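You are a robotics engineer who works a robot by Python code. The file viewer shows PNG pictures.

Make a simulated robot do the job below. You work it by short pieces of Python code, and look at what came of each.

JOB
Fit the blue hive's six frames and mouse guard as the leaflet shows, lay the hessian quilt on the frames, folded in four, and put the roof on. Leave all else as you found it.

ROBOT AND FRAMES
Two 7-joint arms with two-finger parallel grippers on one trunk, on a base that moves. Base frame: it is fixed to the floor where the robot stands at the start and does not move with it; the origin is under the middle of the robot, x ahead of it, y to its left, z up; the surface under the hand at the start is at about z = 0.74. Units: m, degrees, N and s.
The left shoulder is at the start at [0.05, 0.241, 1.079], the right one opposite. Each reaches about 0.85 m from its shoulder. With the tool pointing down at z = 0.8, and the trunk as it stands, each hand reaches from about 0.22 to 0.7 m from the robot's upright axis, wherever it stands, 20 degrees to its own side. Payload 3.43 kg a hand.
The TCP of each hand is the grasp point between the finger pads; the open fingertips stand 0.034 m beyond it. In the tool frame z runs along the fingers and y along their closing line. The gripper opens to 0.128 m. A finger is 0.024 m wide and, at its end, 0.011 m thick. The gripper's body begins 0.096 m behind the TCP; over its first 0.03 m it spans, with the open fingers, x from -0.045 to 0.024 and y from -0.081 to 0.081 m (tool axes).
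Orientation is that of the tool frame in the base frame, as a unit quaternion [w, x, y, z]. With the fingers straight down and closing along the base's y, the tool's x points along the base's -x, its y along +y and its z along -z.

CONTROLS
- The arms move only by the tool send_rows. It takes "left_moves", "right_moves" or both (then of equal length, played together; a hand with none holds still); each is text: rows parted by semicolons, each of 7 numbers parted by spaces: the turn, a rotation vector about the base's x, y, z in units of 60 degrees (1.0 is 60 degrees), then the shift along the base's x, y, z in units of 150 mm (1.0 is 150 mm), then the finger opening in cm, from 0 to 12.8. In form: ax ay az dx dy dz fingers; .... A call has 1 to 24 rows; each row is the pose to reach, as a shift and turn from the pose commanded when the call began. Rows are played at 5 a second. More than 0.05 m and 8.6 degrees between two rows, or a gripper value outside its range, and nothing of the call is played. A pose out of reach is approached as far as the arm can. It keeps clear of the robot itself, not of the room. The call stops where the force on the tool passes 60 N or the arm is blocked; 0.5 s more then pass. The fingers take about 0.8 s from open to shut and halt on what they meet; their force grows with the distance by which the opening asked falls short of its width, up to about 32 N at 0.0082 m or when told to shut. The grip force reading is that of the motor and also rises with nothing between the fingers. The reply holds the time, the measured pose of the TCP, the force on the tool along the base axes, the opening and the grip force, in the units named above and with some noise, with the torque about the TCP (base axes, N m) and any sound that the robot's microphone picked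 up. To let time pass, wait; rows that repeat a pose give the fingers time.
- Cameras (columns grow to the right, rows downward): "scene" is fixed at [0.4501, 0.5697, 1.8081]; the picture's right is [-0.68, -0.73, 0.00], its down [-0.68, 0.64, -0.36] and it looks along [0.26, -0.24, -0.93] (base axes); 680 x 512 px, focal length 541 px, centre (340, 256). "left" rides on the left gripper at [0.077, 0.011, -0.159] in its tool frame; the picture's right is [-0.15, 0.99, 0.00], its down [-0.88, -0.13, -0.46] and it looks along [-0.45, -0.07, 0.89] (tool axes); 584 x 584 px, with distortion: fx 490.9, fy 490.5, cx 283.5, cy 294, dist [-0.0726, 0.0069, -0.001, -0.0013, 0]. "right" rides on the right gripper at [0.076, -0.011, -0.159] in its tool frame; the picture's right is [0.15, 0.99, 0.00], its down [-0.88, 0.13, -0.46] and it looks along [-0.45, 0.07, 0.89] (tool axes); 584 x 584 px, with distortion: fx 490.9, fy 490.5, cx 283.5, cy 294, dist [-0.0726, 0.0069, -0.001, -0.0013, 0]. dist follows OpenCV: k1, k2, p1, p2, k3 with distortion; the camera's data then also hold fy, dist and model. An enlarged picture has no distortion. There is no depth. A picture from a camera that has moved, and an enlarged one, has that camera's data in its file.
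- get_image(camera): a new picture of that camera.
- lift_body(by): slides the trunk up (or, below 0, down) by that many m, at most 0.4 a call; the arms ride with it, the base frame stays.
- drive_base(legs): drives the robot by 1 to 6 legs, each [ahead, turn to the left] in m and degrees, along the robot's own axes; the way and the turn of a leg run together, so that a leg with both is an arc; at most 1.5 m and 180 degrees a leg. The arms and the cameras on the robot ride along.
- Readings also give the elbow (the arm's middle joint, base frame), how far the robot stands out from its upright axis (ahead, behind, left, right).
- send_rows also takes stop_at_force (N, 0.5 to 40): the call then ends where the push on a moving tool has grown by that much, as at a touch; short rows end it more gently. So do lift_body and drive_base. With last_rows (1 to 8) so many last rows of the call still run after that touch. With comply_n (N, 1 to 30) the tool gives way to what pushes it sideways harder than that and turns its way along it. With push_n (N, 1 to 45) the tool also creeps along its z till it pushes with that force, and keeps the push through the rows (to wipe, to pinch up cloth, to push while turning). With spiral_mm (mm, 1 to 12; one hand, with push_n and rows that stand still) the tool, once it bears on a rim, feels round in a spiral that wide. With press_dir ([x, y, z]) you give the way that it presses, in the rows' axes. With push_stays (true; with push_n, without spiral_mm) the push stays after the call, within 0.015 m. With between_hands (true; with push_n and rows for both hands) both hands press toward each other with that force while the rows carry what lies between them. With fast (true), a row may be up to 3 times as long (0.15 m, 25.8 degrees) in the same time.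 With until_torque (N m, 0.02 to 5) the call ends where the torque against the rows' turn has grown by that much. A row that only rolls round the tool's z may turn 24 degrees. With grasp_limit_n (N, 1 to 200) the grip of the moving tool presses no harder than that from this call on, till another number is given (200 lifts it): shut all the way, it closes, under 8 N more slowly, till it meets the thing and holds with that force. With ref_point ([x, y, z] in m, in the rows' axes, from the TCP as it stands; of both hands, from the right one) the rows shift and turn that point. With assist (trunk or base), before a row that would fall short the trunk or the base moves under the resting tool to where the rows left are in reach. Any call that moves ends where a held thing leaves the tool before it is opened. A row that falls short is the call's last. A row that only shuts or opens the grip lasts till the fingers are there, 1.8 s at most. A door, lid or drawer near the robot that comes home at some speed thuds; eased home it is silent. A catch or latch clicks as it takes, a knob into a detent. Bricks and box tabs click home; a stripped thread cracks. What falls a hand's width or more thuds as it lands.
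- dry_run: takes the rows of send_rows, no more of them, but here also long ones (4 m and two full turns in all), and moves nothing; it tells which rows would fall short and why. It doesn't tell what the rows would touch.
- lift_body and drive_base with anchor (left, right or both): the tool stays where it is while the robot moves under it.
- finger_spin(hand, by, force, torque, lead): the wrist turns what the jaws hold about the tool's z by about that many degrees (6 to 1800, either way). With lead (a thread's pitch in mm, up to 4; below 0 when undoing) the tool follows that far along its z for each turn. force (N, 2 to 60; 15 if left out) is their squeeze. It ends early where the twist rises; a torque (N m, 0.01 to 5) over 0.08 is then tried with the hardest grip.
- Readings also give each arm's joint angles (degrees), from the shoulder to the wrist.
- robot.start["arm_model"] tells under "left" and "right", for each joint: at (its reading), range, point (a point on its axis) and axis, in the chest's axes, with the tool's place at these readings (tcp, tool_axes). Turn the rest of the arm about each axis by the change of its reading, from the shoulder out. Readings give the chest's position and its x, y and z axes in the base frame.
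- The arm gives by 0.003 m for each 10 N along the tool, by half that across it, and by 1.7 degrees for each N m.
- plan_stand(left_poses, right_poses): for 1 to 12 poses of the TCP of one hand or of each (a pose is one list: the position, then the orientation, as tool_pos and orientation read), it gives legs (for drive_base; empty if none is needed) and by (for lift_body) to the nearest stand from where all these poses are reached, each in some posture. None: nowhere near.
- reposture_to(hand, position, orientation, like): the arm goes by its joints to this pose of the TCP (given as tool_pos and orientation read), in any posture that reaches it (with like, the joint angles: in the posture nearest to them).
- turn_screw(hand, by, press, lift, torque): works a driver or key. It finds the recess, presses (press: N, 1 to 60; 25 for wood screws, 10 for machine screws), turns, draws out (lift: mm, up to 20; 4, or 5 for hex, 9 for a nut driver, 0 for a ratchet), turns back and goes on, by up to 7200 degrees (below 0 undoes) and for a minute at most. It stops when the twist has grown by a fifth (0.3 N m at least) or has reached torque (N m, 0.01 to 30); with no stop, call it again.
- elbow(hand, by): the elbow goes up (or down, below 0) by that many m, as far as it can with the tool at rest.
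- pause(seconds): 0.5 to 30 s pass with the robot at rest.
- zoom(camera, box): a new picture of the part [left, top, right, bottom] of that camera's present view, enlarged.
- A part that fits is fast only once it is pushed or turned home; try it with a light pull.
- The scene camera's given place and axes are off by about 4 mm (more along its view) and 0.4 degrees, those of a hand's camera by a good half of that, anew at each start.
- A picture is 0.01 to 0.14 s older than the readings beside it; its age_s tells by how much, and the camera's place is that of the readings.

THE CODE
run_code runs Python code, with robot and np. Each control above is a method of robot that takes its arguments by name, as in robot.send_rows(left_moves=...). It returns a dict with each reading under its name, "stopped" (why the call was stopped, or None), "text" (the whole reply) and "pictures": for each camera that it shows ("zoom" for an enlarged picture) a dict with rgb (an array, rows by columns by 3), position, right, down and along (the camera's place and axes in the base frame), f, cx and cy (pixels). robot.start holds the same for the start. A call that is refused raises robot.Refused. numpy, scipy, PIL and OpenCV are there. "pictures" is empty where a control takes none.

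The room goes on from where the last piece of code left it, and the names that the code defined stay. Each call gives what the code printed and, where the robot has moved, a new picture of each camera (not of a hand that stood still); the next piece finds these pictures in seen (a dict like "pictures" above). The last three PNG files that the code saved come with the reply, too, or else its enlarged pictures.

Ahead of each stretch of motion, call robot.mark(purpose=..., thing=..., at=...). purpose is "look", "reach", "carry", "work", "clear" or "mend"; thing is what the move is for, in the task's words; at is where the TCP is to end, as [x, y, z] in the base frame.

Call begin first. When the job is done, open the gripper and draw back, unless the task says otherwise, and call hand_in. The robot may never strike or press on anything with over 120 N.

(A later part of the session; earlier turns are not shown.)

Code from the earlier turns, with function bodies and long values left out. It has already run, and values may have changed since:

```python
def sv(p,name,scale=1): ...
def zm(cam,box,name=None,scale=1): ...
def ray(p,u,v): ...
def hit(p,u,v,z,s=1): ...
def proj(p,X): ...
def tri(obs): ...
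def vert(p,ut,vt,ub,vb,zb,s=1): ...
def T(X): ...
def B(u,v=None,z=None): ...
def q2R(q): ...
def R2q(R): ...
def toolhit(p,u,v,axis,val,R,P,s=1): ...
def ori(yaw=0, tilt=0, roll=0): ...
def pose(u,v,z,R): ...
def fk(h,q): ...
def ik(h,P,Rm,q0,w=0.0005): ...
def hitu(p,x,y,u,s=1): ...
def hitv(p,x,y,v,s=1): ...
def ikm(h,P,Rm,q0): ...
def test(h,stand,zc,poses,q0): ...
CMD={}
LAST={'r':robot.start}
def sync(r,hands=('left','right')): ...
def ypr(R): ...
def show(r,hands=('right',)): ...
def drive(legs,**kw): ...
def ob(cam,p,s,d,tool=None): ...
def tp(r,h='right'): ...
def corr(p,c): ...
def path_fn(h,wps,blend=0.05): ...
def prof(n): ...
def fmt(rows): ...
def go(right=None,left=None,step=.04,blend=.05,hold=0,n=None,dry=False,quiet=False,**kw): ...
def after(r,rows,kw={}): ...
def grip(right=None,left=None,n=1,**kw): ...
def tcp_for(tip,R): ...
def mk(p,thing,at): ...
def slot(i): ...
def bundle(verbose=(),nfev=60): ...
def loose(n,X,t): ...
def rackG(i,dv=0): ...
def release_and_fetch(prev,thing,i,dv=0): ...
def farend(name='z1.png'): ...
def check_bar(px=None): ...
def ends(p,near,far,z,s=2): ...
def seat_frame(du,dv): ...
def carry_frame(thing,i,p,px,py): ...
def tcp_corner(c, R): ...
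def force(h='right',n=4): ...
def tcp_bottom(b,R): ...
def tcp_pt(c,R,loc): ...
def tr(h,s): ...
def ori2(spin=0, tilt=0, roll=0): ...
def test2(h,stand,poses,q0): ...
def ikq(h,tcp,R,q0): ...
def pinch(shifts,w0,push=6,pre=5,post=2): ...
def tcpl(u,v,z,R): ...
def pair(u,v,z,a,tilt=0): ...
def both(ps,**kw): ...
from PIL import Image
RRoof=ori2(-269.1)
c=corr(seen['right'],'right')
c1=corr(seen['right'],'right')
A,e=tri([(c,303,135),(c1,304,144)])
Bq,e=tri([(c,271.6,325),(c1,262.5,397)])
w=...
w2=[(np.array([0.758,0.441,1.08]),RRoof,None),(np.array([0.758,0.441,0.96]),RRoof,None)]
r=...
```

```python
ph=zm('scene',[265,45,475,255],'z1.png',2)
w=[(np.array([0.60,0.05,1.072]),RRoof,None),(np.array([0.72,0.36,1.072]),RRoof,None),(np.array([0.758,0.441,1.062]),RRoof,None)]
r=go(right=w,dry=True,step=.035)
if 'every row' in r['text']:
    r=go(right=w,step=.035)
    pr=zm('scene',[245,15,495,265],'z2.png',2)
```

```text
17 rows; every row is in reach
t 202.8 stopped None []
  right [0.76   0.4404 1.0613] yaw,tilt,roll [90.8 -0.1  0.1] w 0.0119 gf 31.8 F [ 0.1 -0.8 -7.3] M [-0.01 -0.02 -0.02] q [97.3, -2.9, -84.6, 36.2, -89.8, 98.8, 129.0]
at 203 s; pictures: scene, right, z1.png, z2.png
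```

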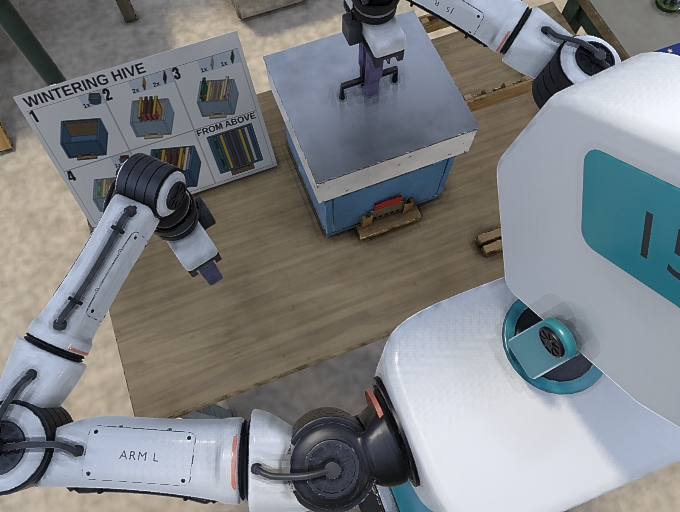

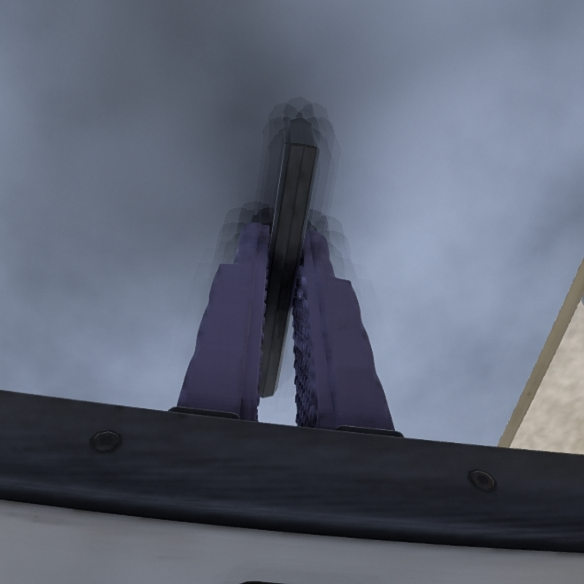

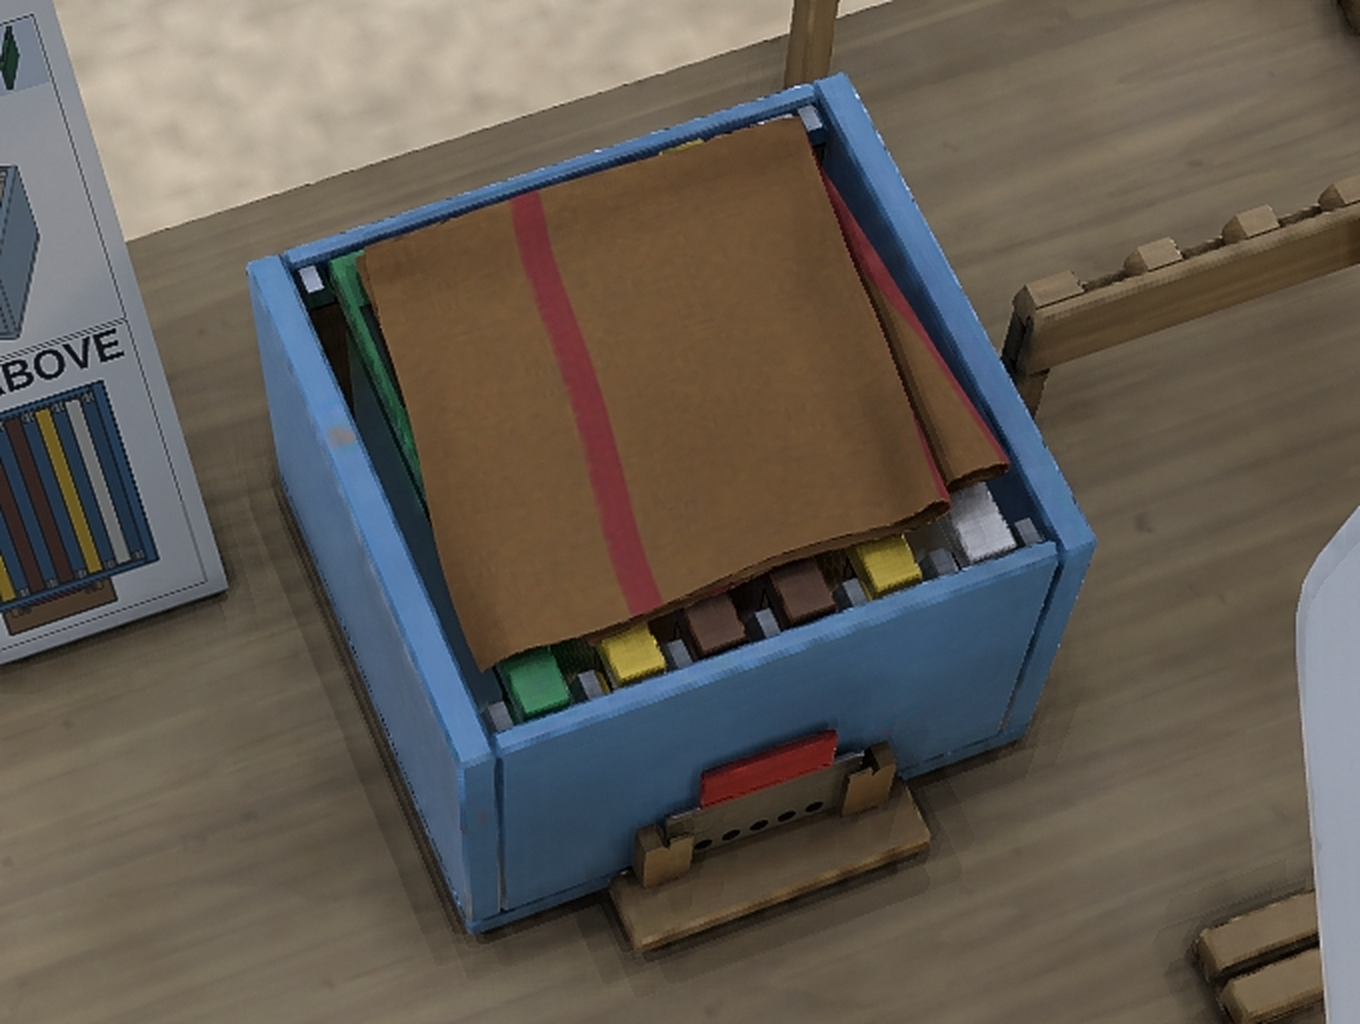

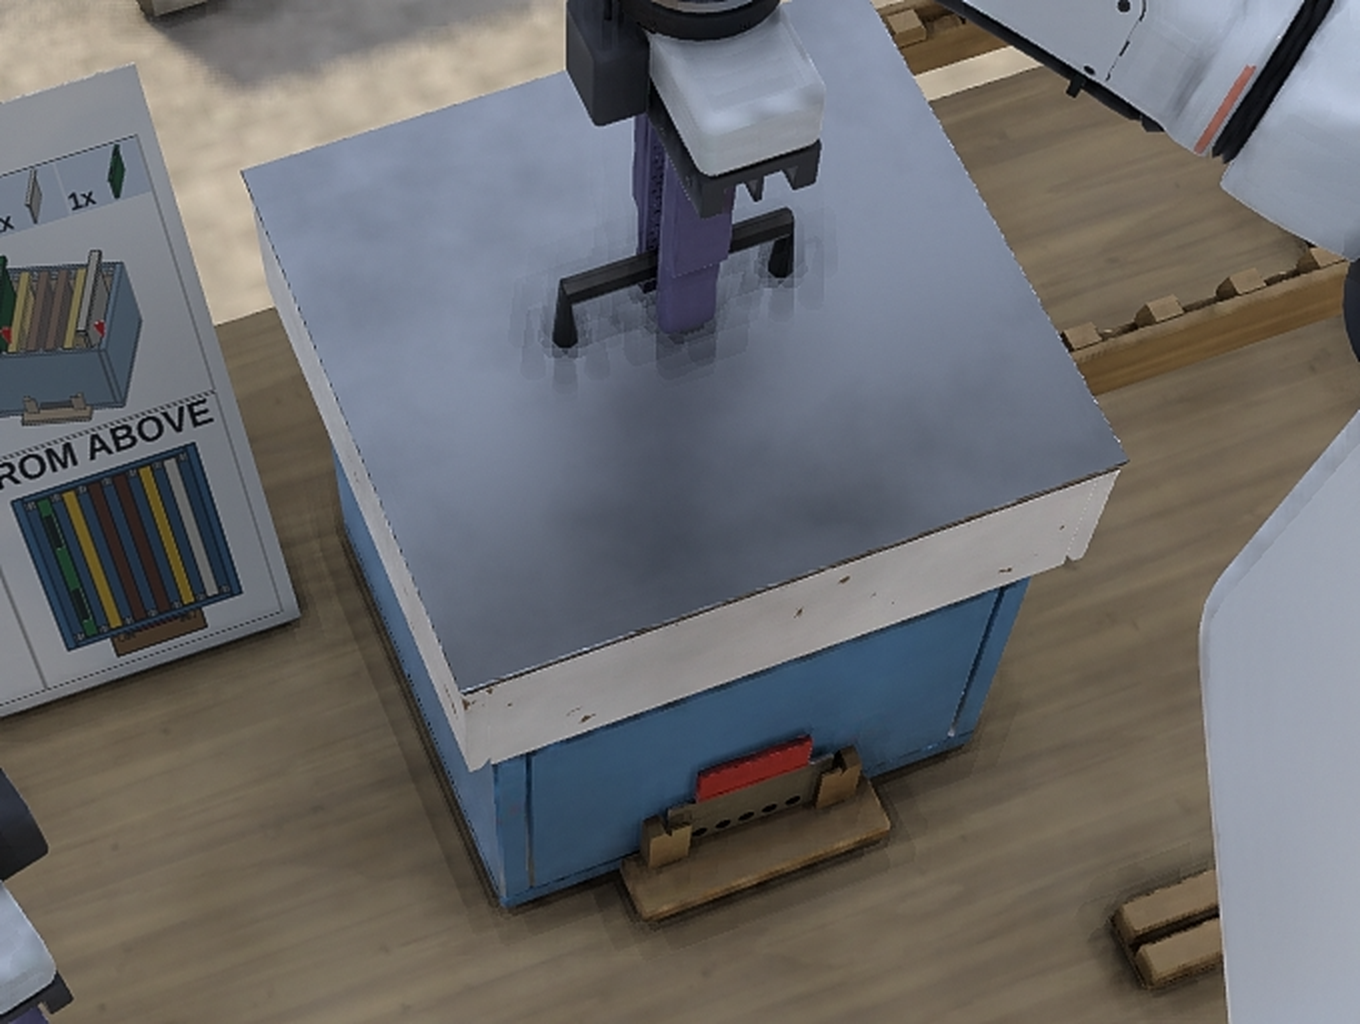

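```python
ch=corr(ph,'scene'); cr=corr(pr,'scene')
H=[T(hit(ch,x,y,.911,2)) for x,y in [(247,263),(845,73),(1096,540),(464,765)]]
print(np.round(H,4)); print('hive centre',np.mean(H,0))
for zt in (1.0145,1.018):
    Rr=[T(hit(cr,x,y,zt,2)) for x,y in [(242,171),(1128,461),(463,692)]]
    print(zt,np.round(Rr,4),'centre',(Rr[0]+Rr[1])/2, 'size',np.linalg.norm(Rr[0]-Rr[2]),np.linalg.norm(Rr[1]-Rr[2]))
    d=Rr[0]-Rr[2]; e=Rr[2]-Rr[1]; print(' yaw',np.degrees(np.arctan2(d[1],d[0])),np.degrees(np.arctan2(-e[0],e[1])))
    print(' posts',T(hit(cr,565,342,zt,2)),T(hit(cr,781,271,zt,2)))
d=H[0]-H[3]; e=H[3]-H[2]; print('hive yaw',np.degrees(np.arctan2(d[1],d[0])),np.degrees(np.arctan2(-e[0],e[1])))
d=H[1]-H[2]; e=H[0]-H[1]; print('hive yaw',np.degrees(np.arctan2(d[1],d[0])),np.degrees(np.arctan2(-e[0],e[1])))
for zb in (.9415,.95,.96):
    print(zb,T(hit(cr,472,771,zb,2)),T(hit(cr,1080,558,zb,2)))
# left hand camera still picture
pl=robot.get_image(camera='left'); sv(pl['pictures']['left'],'l.png',1)
za=zm('scene',[300,160,360,220],'z1.png',1); zb_=zm('scene',[430,110,490,170],'z2.png',1)
```

```text
[[0.8782 0.5762 0.911 ]
 [0.8816 0.3092 0.911 ]
 [0.6379 0.3054 0.911 ]
 [0.6323 0.5709 0.911 ]]
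hive centre [0.7575 0.4404 0.911 ]
1.0145 [[0.9002 0.5928 1.0145]
 [0.6244 0.2886 1.0145]
 [0.619  0.5884 1.0145]] centre [0.7623 0.4407 1.0145] size 0.2811995908817397 0.29981947715026613
 yaw 0.9064467196642646 1.0260272417790879
 posts [0.764  0.49   1.0145] [0.7659 0.3883 1.0145]
1.018 [[0.8971 0.5933 1.018 ]
 [0.6226 0.2904 1.018 ]
 [0.6172 0.5889 1.018 ]] centre [0.7599 0.4419 1.018 ] size 0.27996280207184493 0.29850079324619205
 yaw 0.9064467196642493 1.0260272417791105
 posts [0.7615 0.4909 1.018 ] [0.7634 0.3897 1.018 ]
hive yaw 1.232620700858988 1.2047189939625822
hive yaw 0.9094323072835433 0.733245642354849
0.9415 [0.6193 0.5871 0.9415] [0.624  0.2933 0.9415]
0.95 [0.6153 0.5883 0.95  ] [0.6198 0.2974 0.95  ]
0.96 [0.6105 0.5896 0.96  ] [0.615  0.3021 0.96  ]
at 203 s; pictures: l.png, z1.png, z2.png
```

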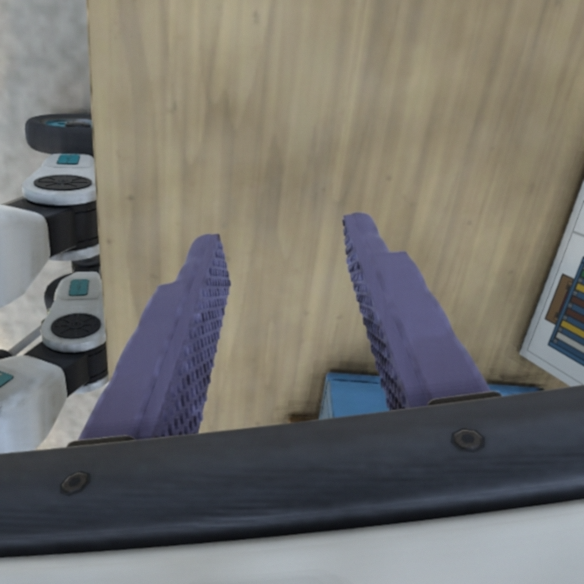

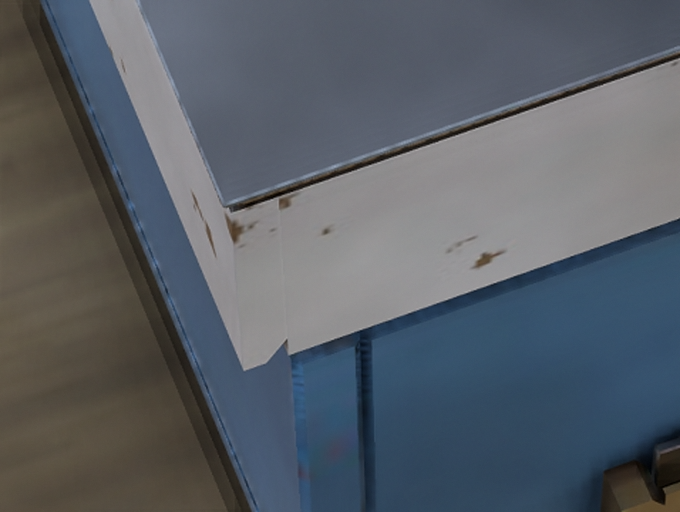

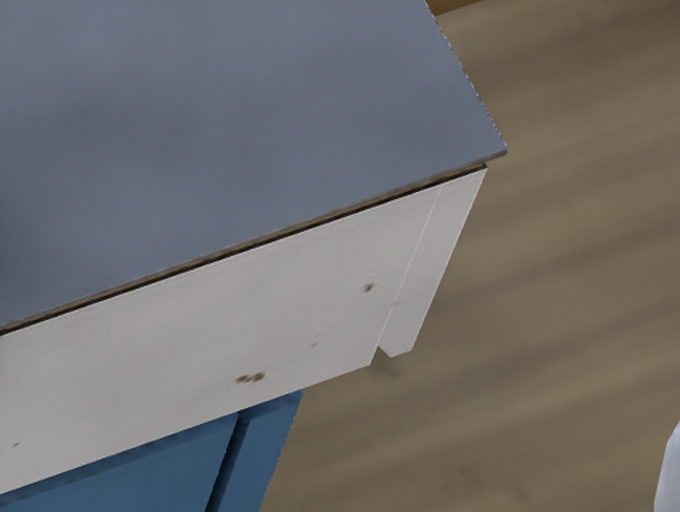

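```python
w=[(np.array([0.7562,0.4408,1.045]),RRoof,None),(np.array([0.7562,0.4408,0.955]),RRoof,None)]
r=go(right=w,step=.012,blend=.01,stop_at_force=6)
print(r['text'][:900])
pr=zm('scene',[245,15,495,265],'z2.png',2)
```

```text
resync right 0.0601
t 205.7 stopped stopped in row 6 (right hand): the force on the tool changed by as much as was asked; the commanded pose now lies on the row's line, as far along as the tool got []
  right [0.7565 0.4426 1.0151] yaw,tilt,roll [90.8  0.1  0.1] w 0.0119 gf 31.8 F [-0.4  0.4 -5.4] M [-0.12  0.01 -0.03] q [92.9, -0.8, -86.1, 41.1, -91.0, 94.8, 131.4]
t: 205.7
left_tool_pos: [0.8174, 0.5352, 1.0204]
left_orientation: [-0.001, 0.748, 0.664, 0.0]
left_force: [0.4, -0.9, 0.1]
left_wrist_torque: [0.0, 0.01, 0.01]
left_width: 0.0493
left_gripper_force: 0.0
left_joint angles: [103.1, 70.3, -96.6, 115.1, 96.4, -93.4, -30.3]
left_elbow: [0.6799, 0.8006, 1.2368]
right_tool_pos: [0.8672, 0.127, 1.0151]
right_orientation: [0.0, -0.565, 0.825, 0.001]
right_force: [-0.2, 0.5, -5.4]
right_wrist_torque: [-0.11, 0.05, -0.03]
right_width: 0.0119
right_gripper_force: 31.8
right_joint angles: [92.9, -0.8, -86.1, 41.1, -91.0, 94.8, 131.4]
right_elbow: [0.5817, 0.0399, 1.2277]
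right joints allow a turn about the tool's z of: [40.0, -300.0]
trunk travel left (down, up): [-0.382, 0.019]
robot x, y, heading: [0.3247, 0.3722, -21.8]
stands out: [0.661, 0.28, 0.59, 0.292]
chest position: [0.3255, 0.3747, 1.2106]
chest axes: [[0.9294, -0.3692, -0.0005], [0.3692
at 206 s; pictures: scene, right, z2.png
```

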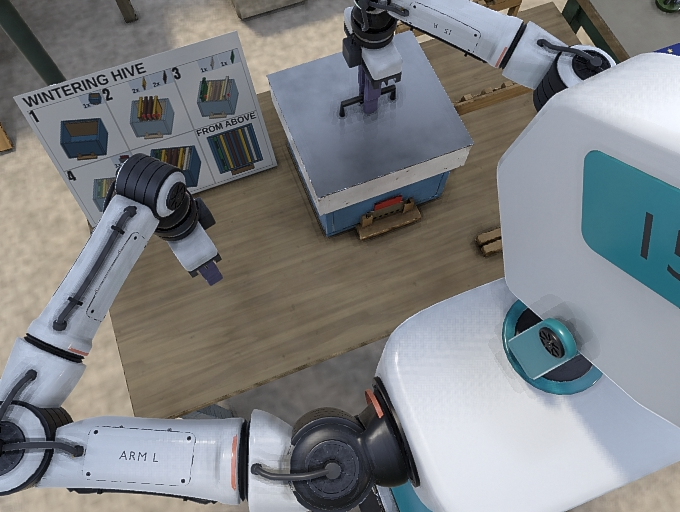

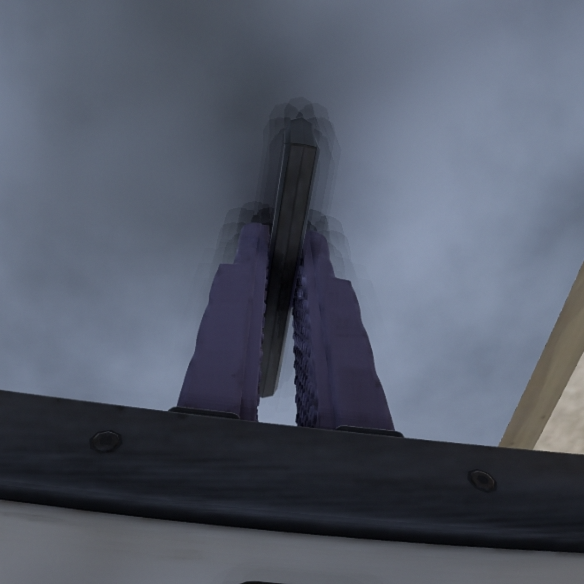

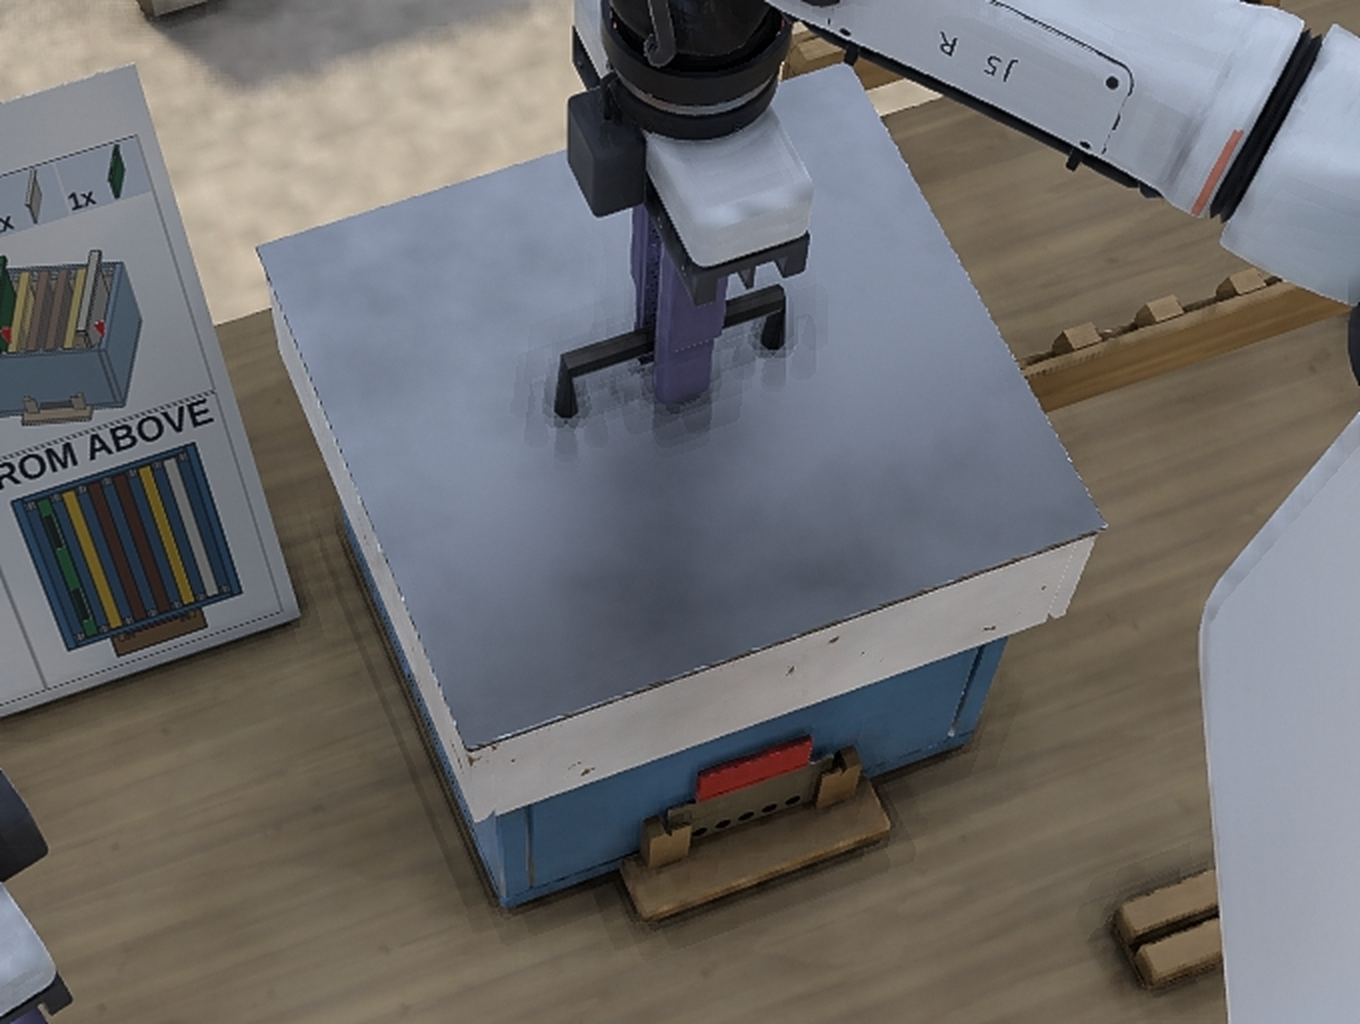

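```python
cr=corr(pr,'scene')
for zt in (0.969,0.972):
    Rr=np.array([T(hit(cr,x,y,zt,2)) for x,y in [(257,246),(851,64),(1107,526),(470,750)]])
    print(zt,np.round(Rr,4),'centre',Rr.mean(0),[round(float(np.linalg.norm(Rr[i]-Rr[(i+1)%4])),4) for i in range(4)])
r=robot.pause(seconds=0.8); show(r)
za=zm('scene',[300,170,360,230],'z1.png',1); zb_=zm('scene',[425,125,485,185],'z2.png',1)
pl=robot.get_image(camera='left'); zl=zm('left',[280,330,584,440],'z3.png',1)
```

```text
0.969 [[0.8963 0.5931 0.969 ]
 [0.8987 0.292  0.969 ]
 [0.6213 0.2882 0.969 ]
 [0.6157 0.5883 0.969 ]] centre [0.758  0.4404 0.969 ] [0.3011, 0.2775, 0.3001, 0.2806]
0.972 [[0.8938 0.5935 0.972 ]
 [0.8962 0.2935 0.972 ]
 [0.6198 0.2897 0.972 ]
 [0.6143 0.5887 0.972 ]] centre [0.756  0.4413 0.972 ] [0.3, 0.2765, 0.2991, 0.2796]
t 206.5 stopped None []
  right [0.7565 0.4426 1.0151] yaw,tilt,roll [90.8  0.1  0.1] w 0.0119 gf 32.1 F [-0.3 -0.9 -4.7] M [ 0.02  0.01 -0.02] q [92.9, -0.8, -86.1, 41.1, -91.0, 94.8, 131.4]
at 206 s; pictures: scene, z1.png, z2.png, z3.png
```

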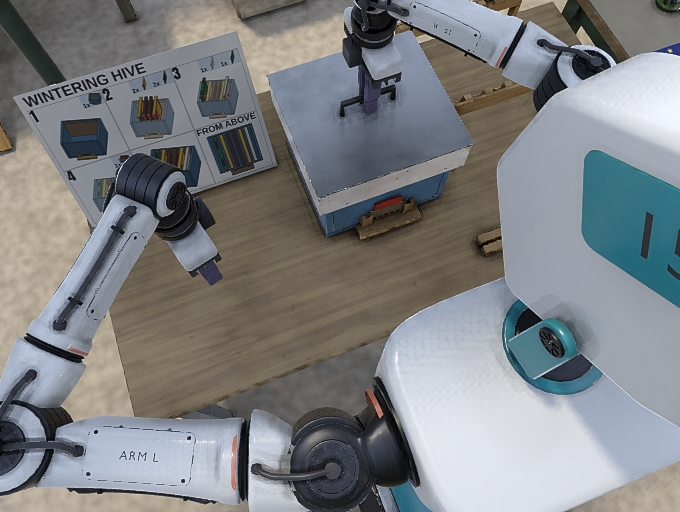

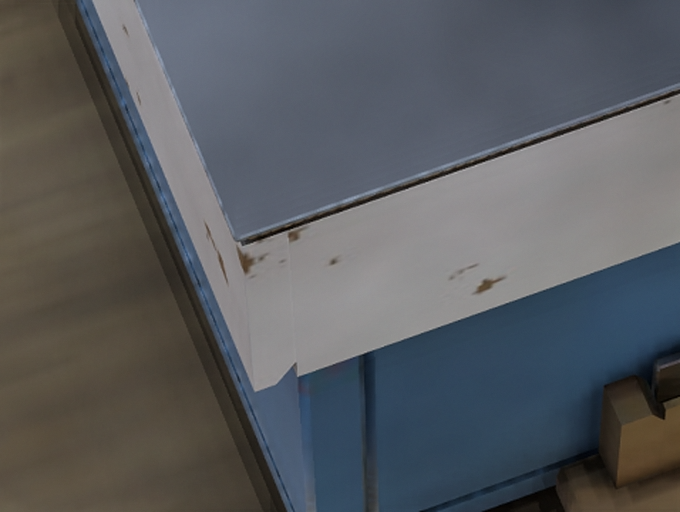

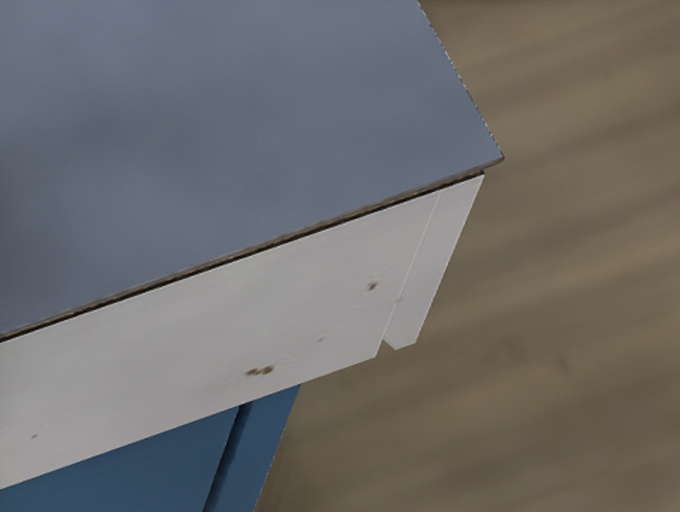

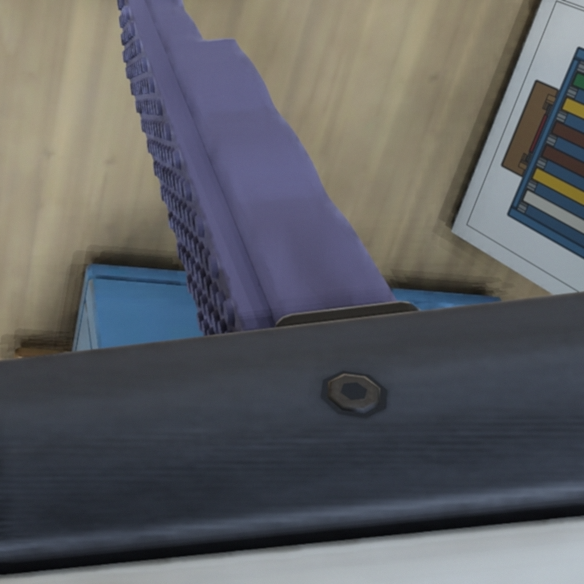

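```python
p0=T(CMD['right'][0]); print(p0)
mk('work','roof',[p0[0],p0[1],1.008])
r=go(right=[(np.array([p0[0],p0[1]-0.0005,0.975]),RRoof,None)],n=10,stop_at_force=14)
pr2=zm('scene',[245,15,495,265],'z2.png',2)
```

```text
[0.7565 0.4426 1.0151]
  resync right 0.04
t 207.9 stopped stopped in row 4 (right hand): the force on the tool changed by as much as was asked; the commanded pose now lies on the row's line, as far along as the tool got []
  right [0.7566 0.4426 1.015 ] yaw,tilt,roll [90.8 -0.1  0.1] w 0.0119 gf 31.6 F [ 0.   0.  -5.1] M [0.03 0.08 0.  ] q [92.9, -0.9, -86.1, 40.8, -91.0, 94.8, 131.3]
at 208 s; pictures: scene, z2.png
```

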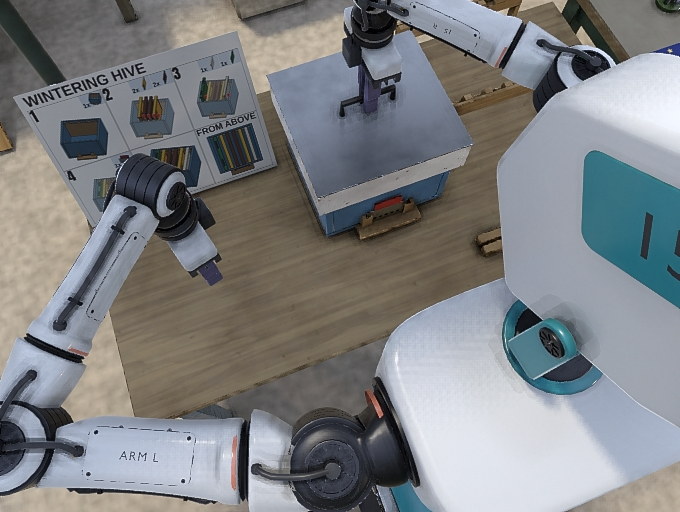

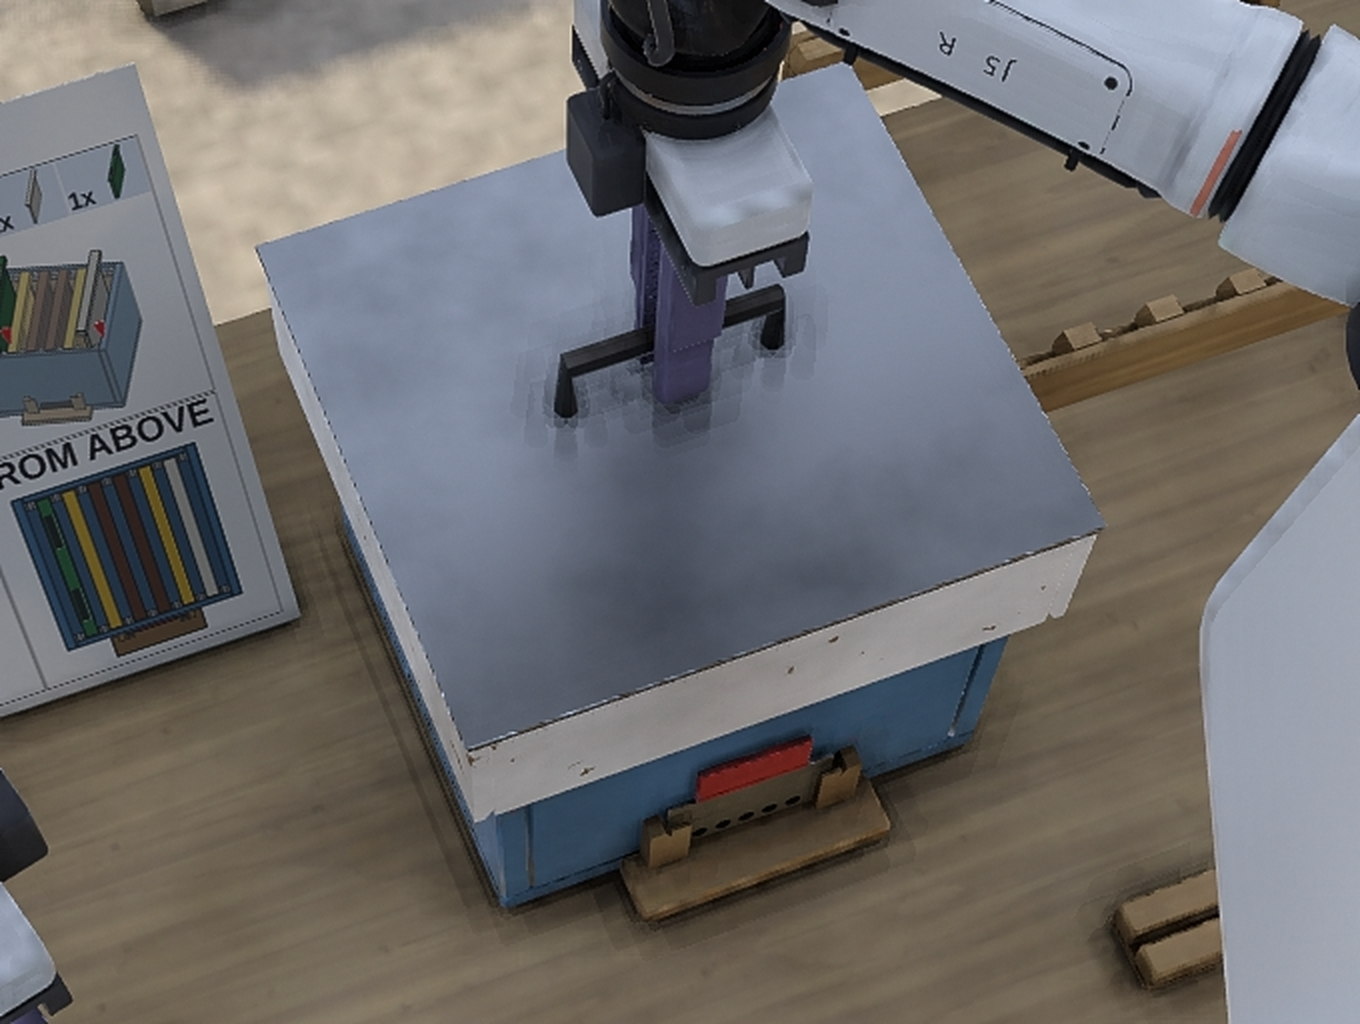

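```python
p0=T(CMD['right'][0])
end=np.array([0.60,0.12,1.09])
mk('clear','roof',end)
r=grip(right=4.5)
w=[(np.array([p0[0]-0.002,p0[1]-0.002,1.085]),RRoof,6.0),(np.array([0.72,0.37,1.10]),RRoof,7.0),(end,RRoof,8.0)]
r=go(right=w,dry=True,step=.04,blend=.02)
if 'every row' in r['text']:
    r=go(right=w,step=.04,blend=.02)
    pr3=zm('scene',[245,15,495,265],'z2.png',2)
```

```text
t 208.6 stopped None []
  right [0.7559 0.4418 1.0149] yaw,tilt,roll [90.8  0.1  0.1] w 0.0458 gf 0.0 F [0.  0.2 0.1] M [-0.01  0.02 -0.03] q [92.8, -0.8, -86.1, 41.1, -91.0, 94.8, 131.5]
13 rows; every row is in reach
t 211.6 stopped None []
  right [0.5979 0.1196 1.0877] yaw,tilt,roll [90.9 -0.   0. ] w 0.0792 gf 0.0 F [-0.   0.5  0.6] M [ 0.01  0.02 -0.01] q [100.0, 65.3, -81.8, 101.9, -82.2, 105.9, 127.5]
at 212 s; pictures: scene, right, z2.png
```

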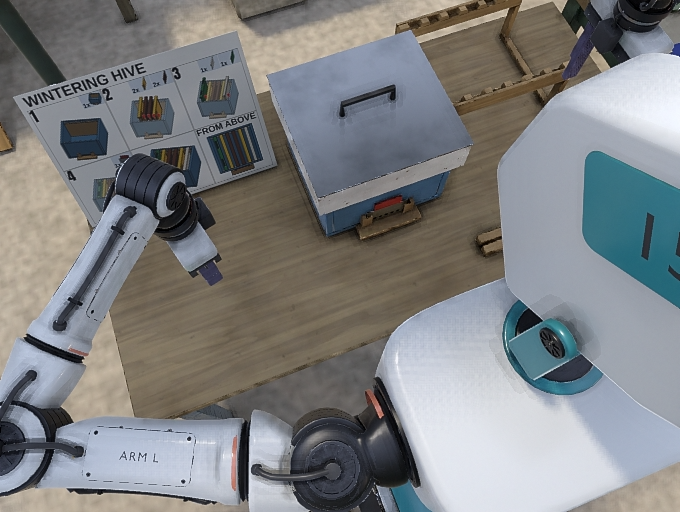

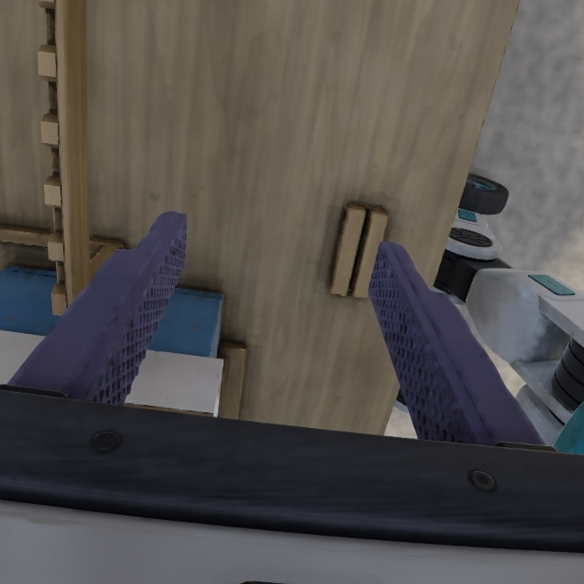

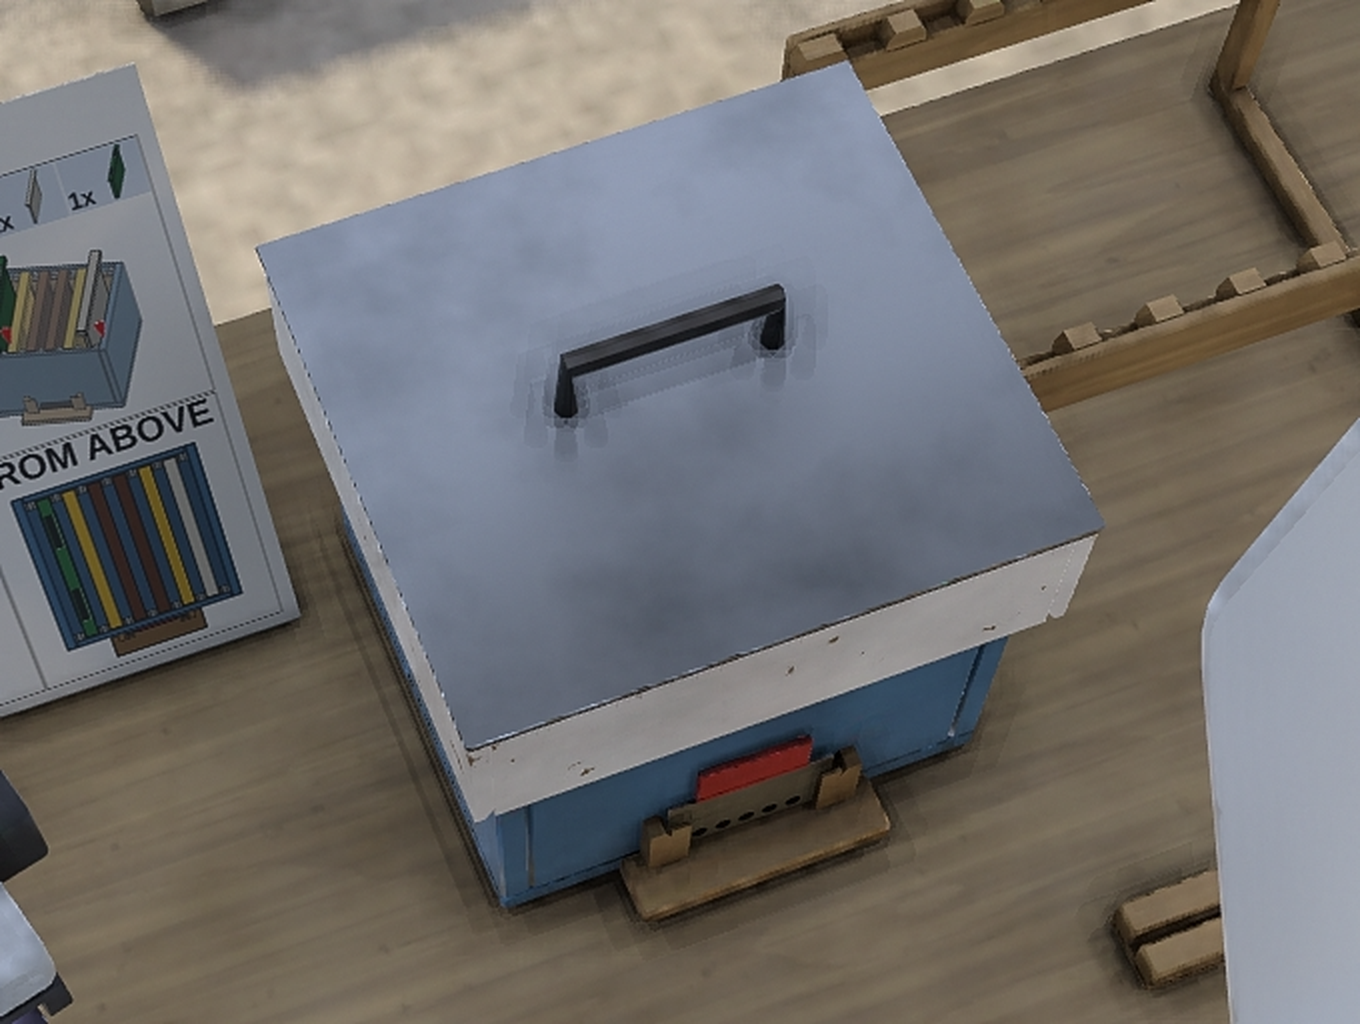

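```python
pz=zm('right',[0,250,260,450],'z1.png',1.5)
cR=corr(seen['right'],'right'); cS=corr(pr3,'scene')
for x,y in [(0,331),(223,359),(150,350)]:
    print(T(hit(cR,x,y,.8953)).round(4))
X,e=tri([(cR,223,359),(cS,1062/2,615/2)]); print('skirt bottom corner',T(X),e)
X,e=tri([(cR,217,417),(cS,1104/2,526/2)]); print('top corner',T(X),e)
a=robot.start['pictures']['scene']['rgb']; b=seen['scene']['rgb']
Image.fromarray(np.hstack([a,b])).save('cmp.png')
```

```text
[0.8119 0.2912 0.8953]
[0.6208 0.2877 0.8953]
[0.6834 0.2888 0.8953]
skirt bottom corner [0.6218 0.2909 0.8915] [0.001, 0.001]
top corner [0.6195 0.2891 0.9689] [0.0022, 0.0022]
at 212 s; pictures: z1.png, cmp.png
```

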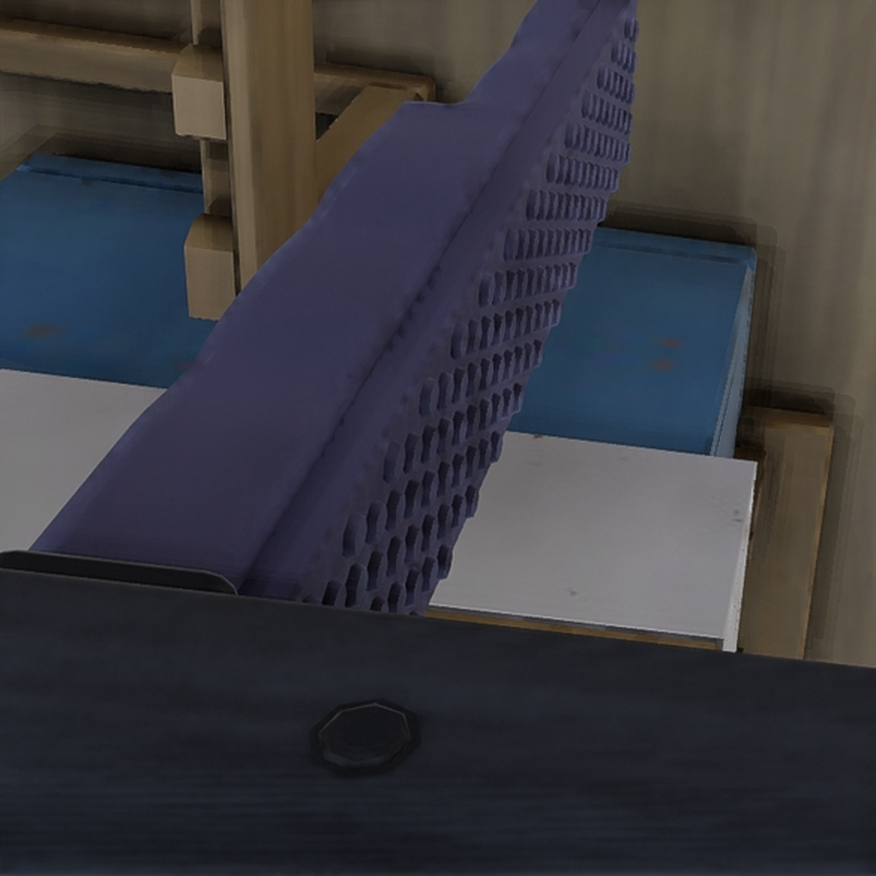

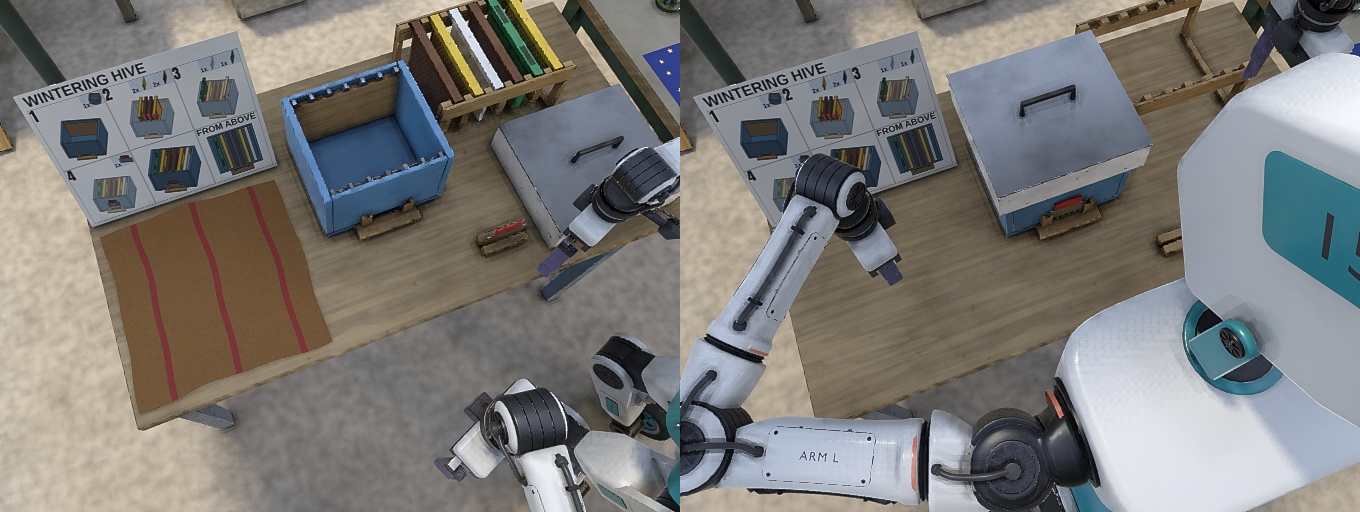

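Request:
hand_in()

```text
Handed in.
```

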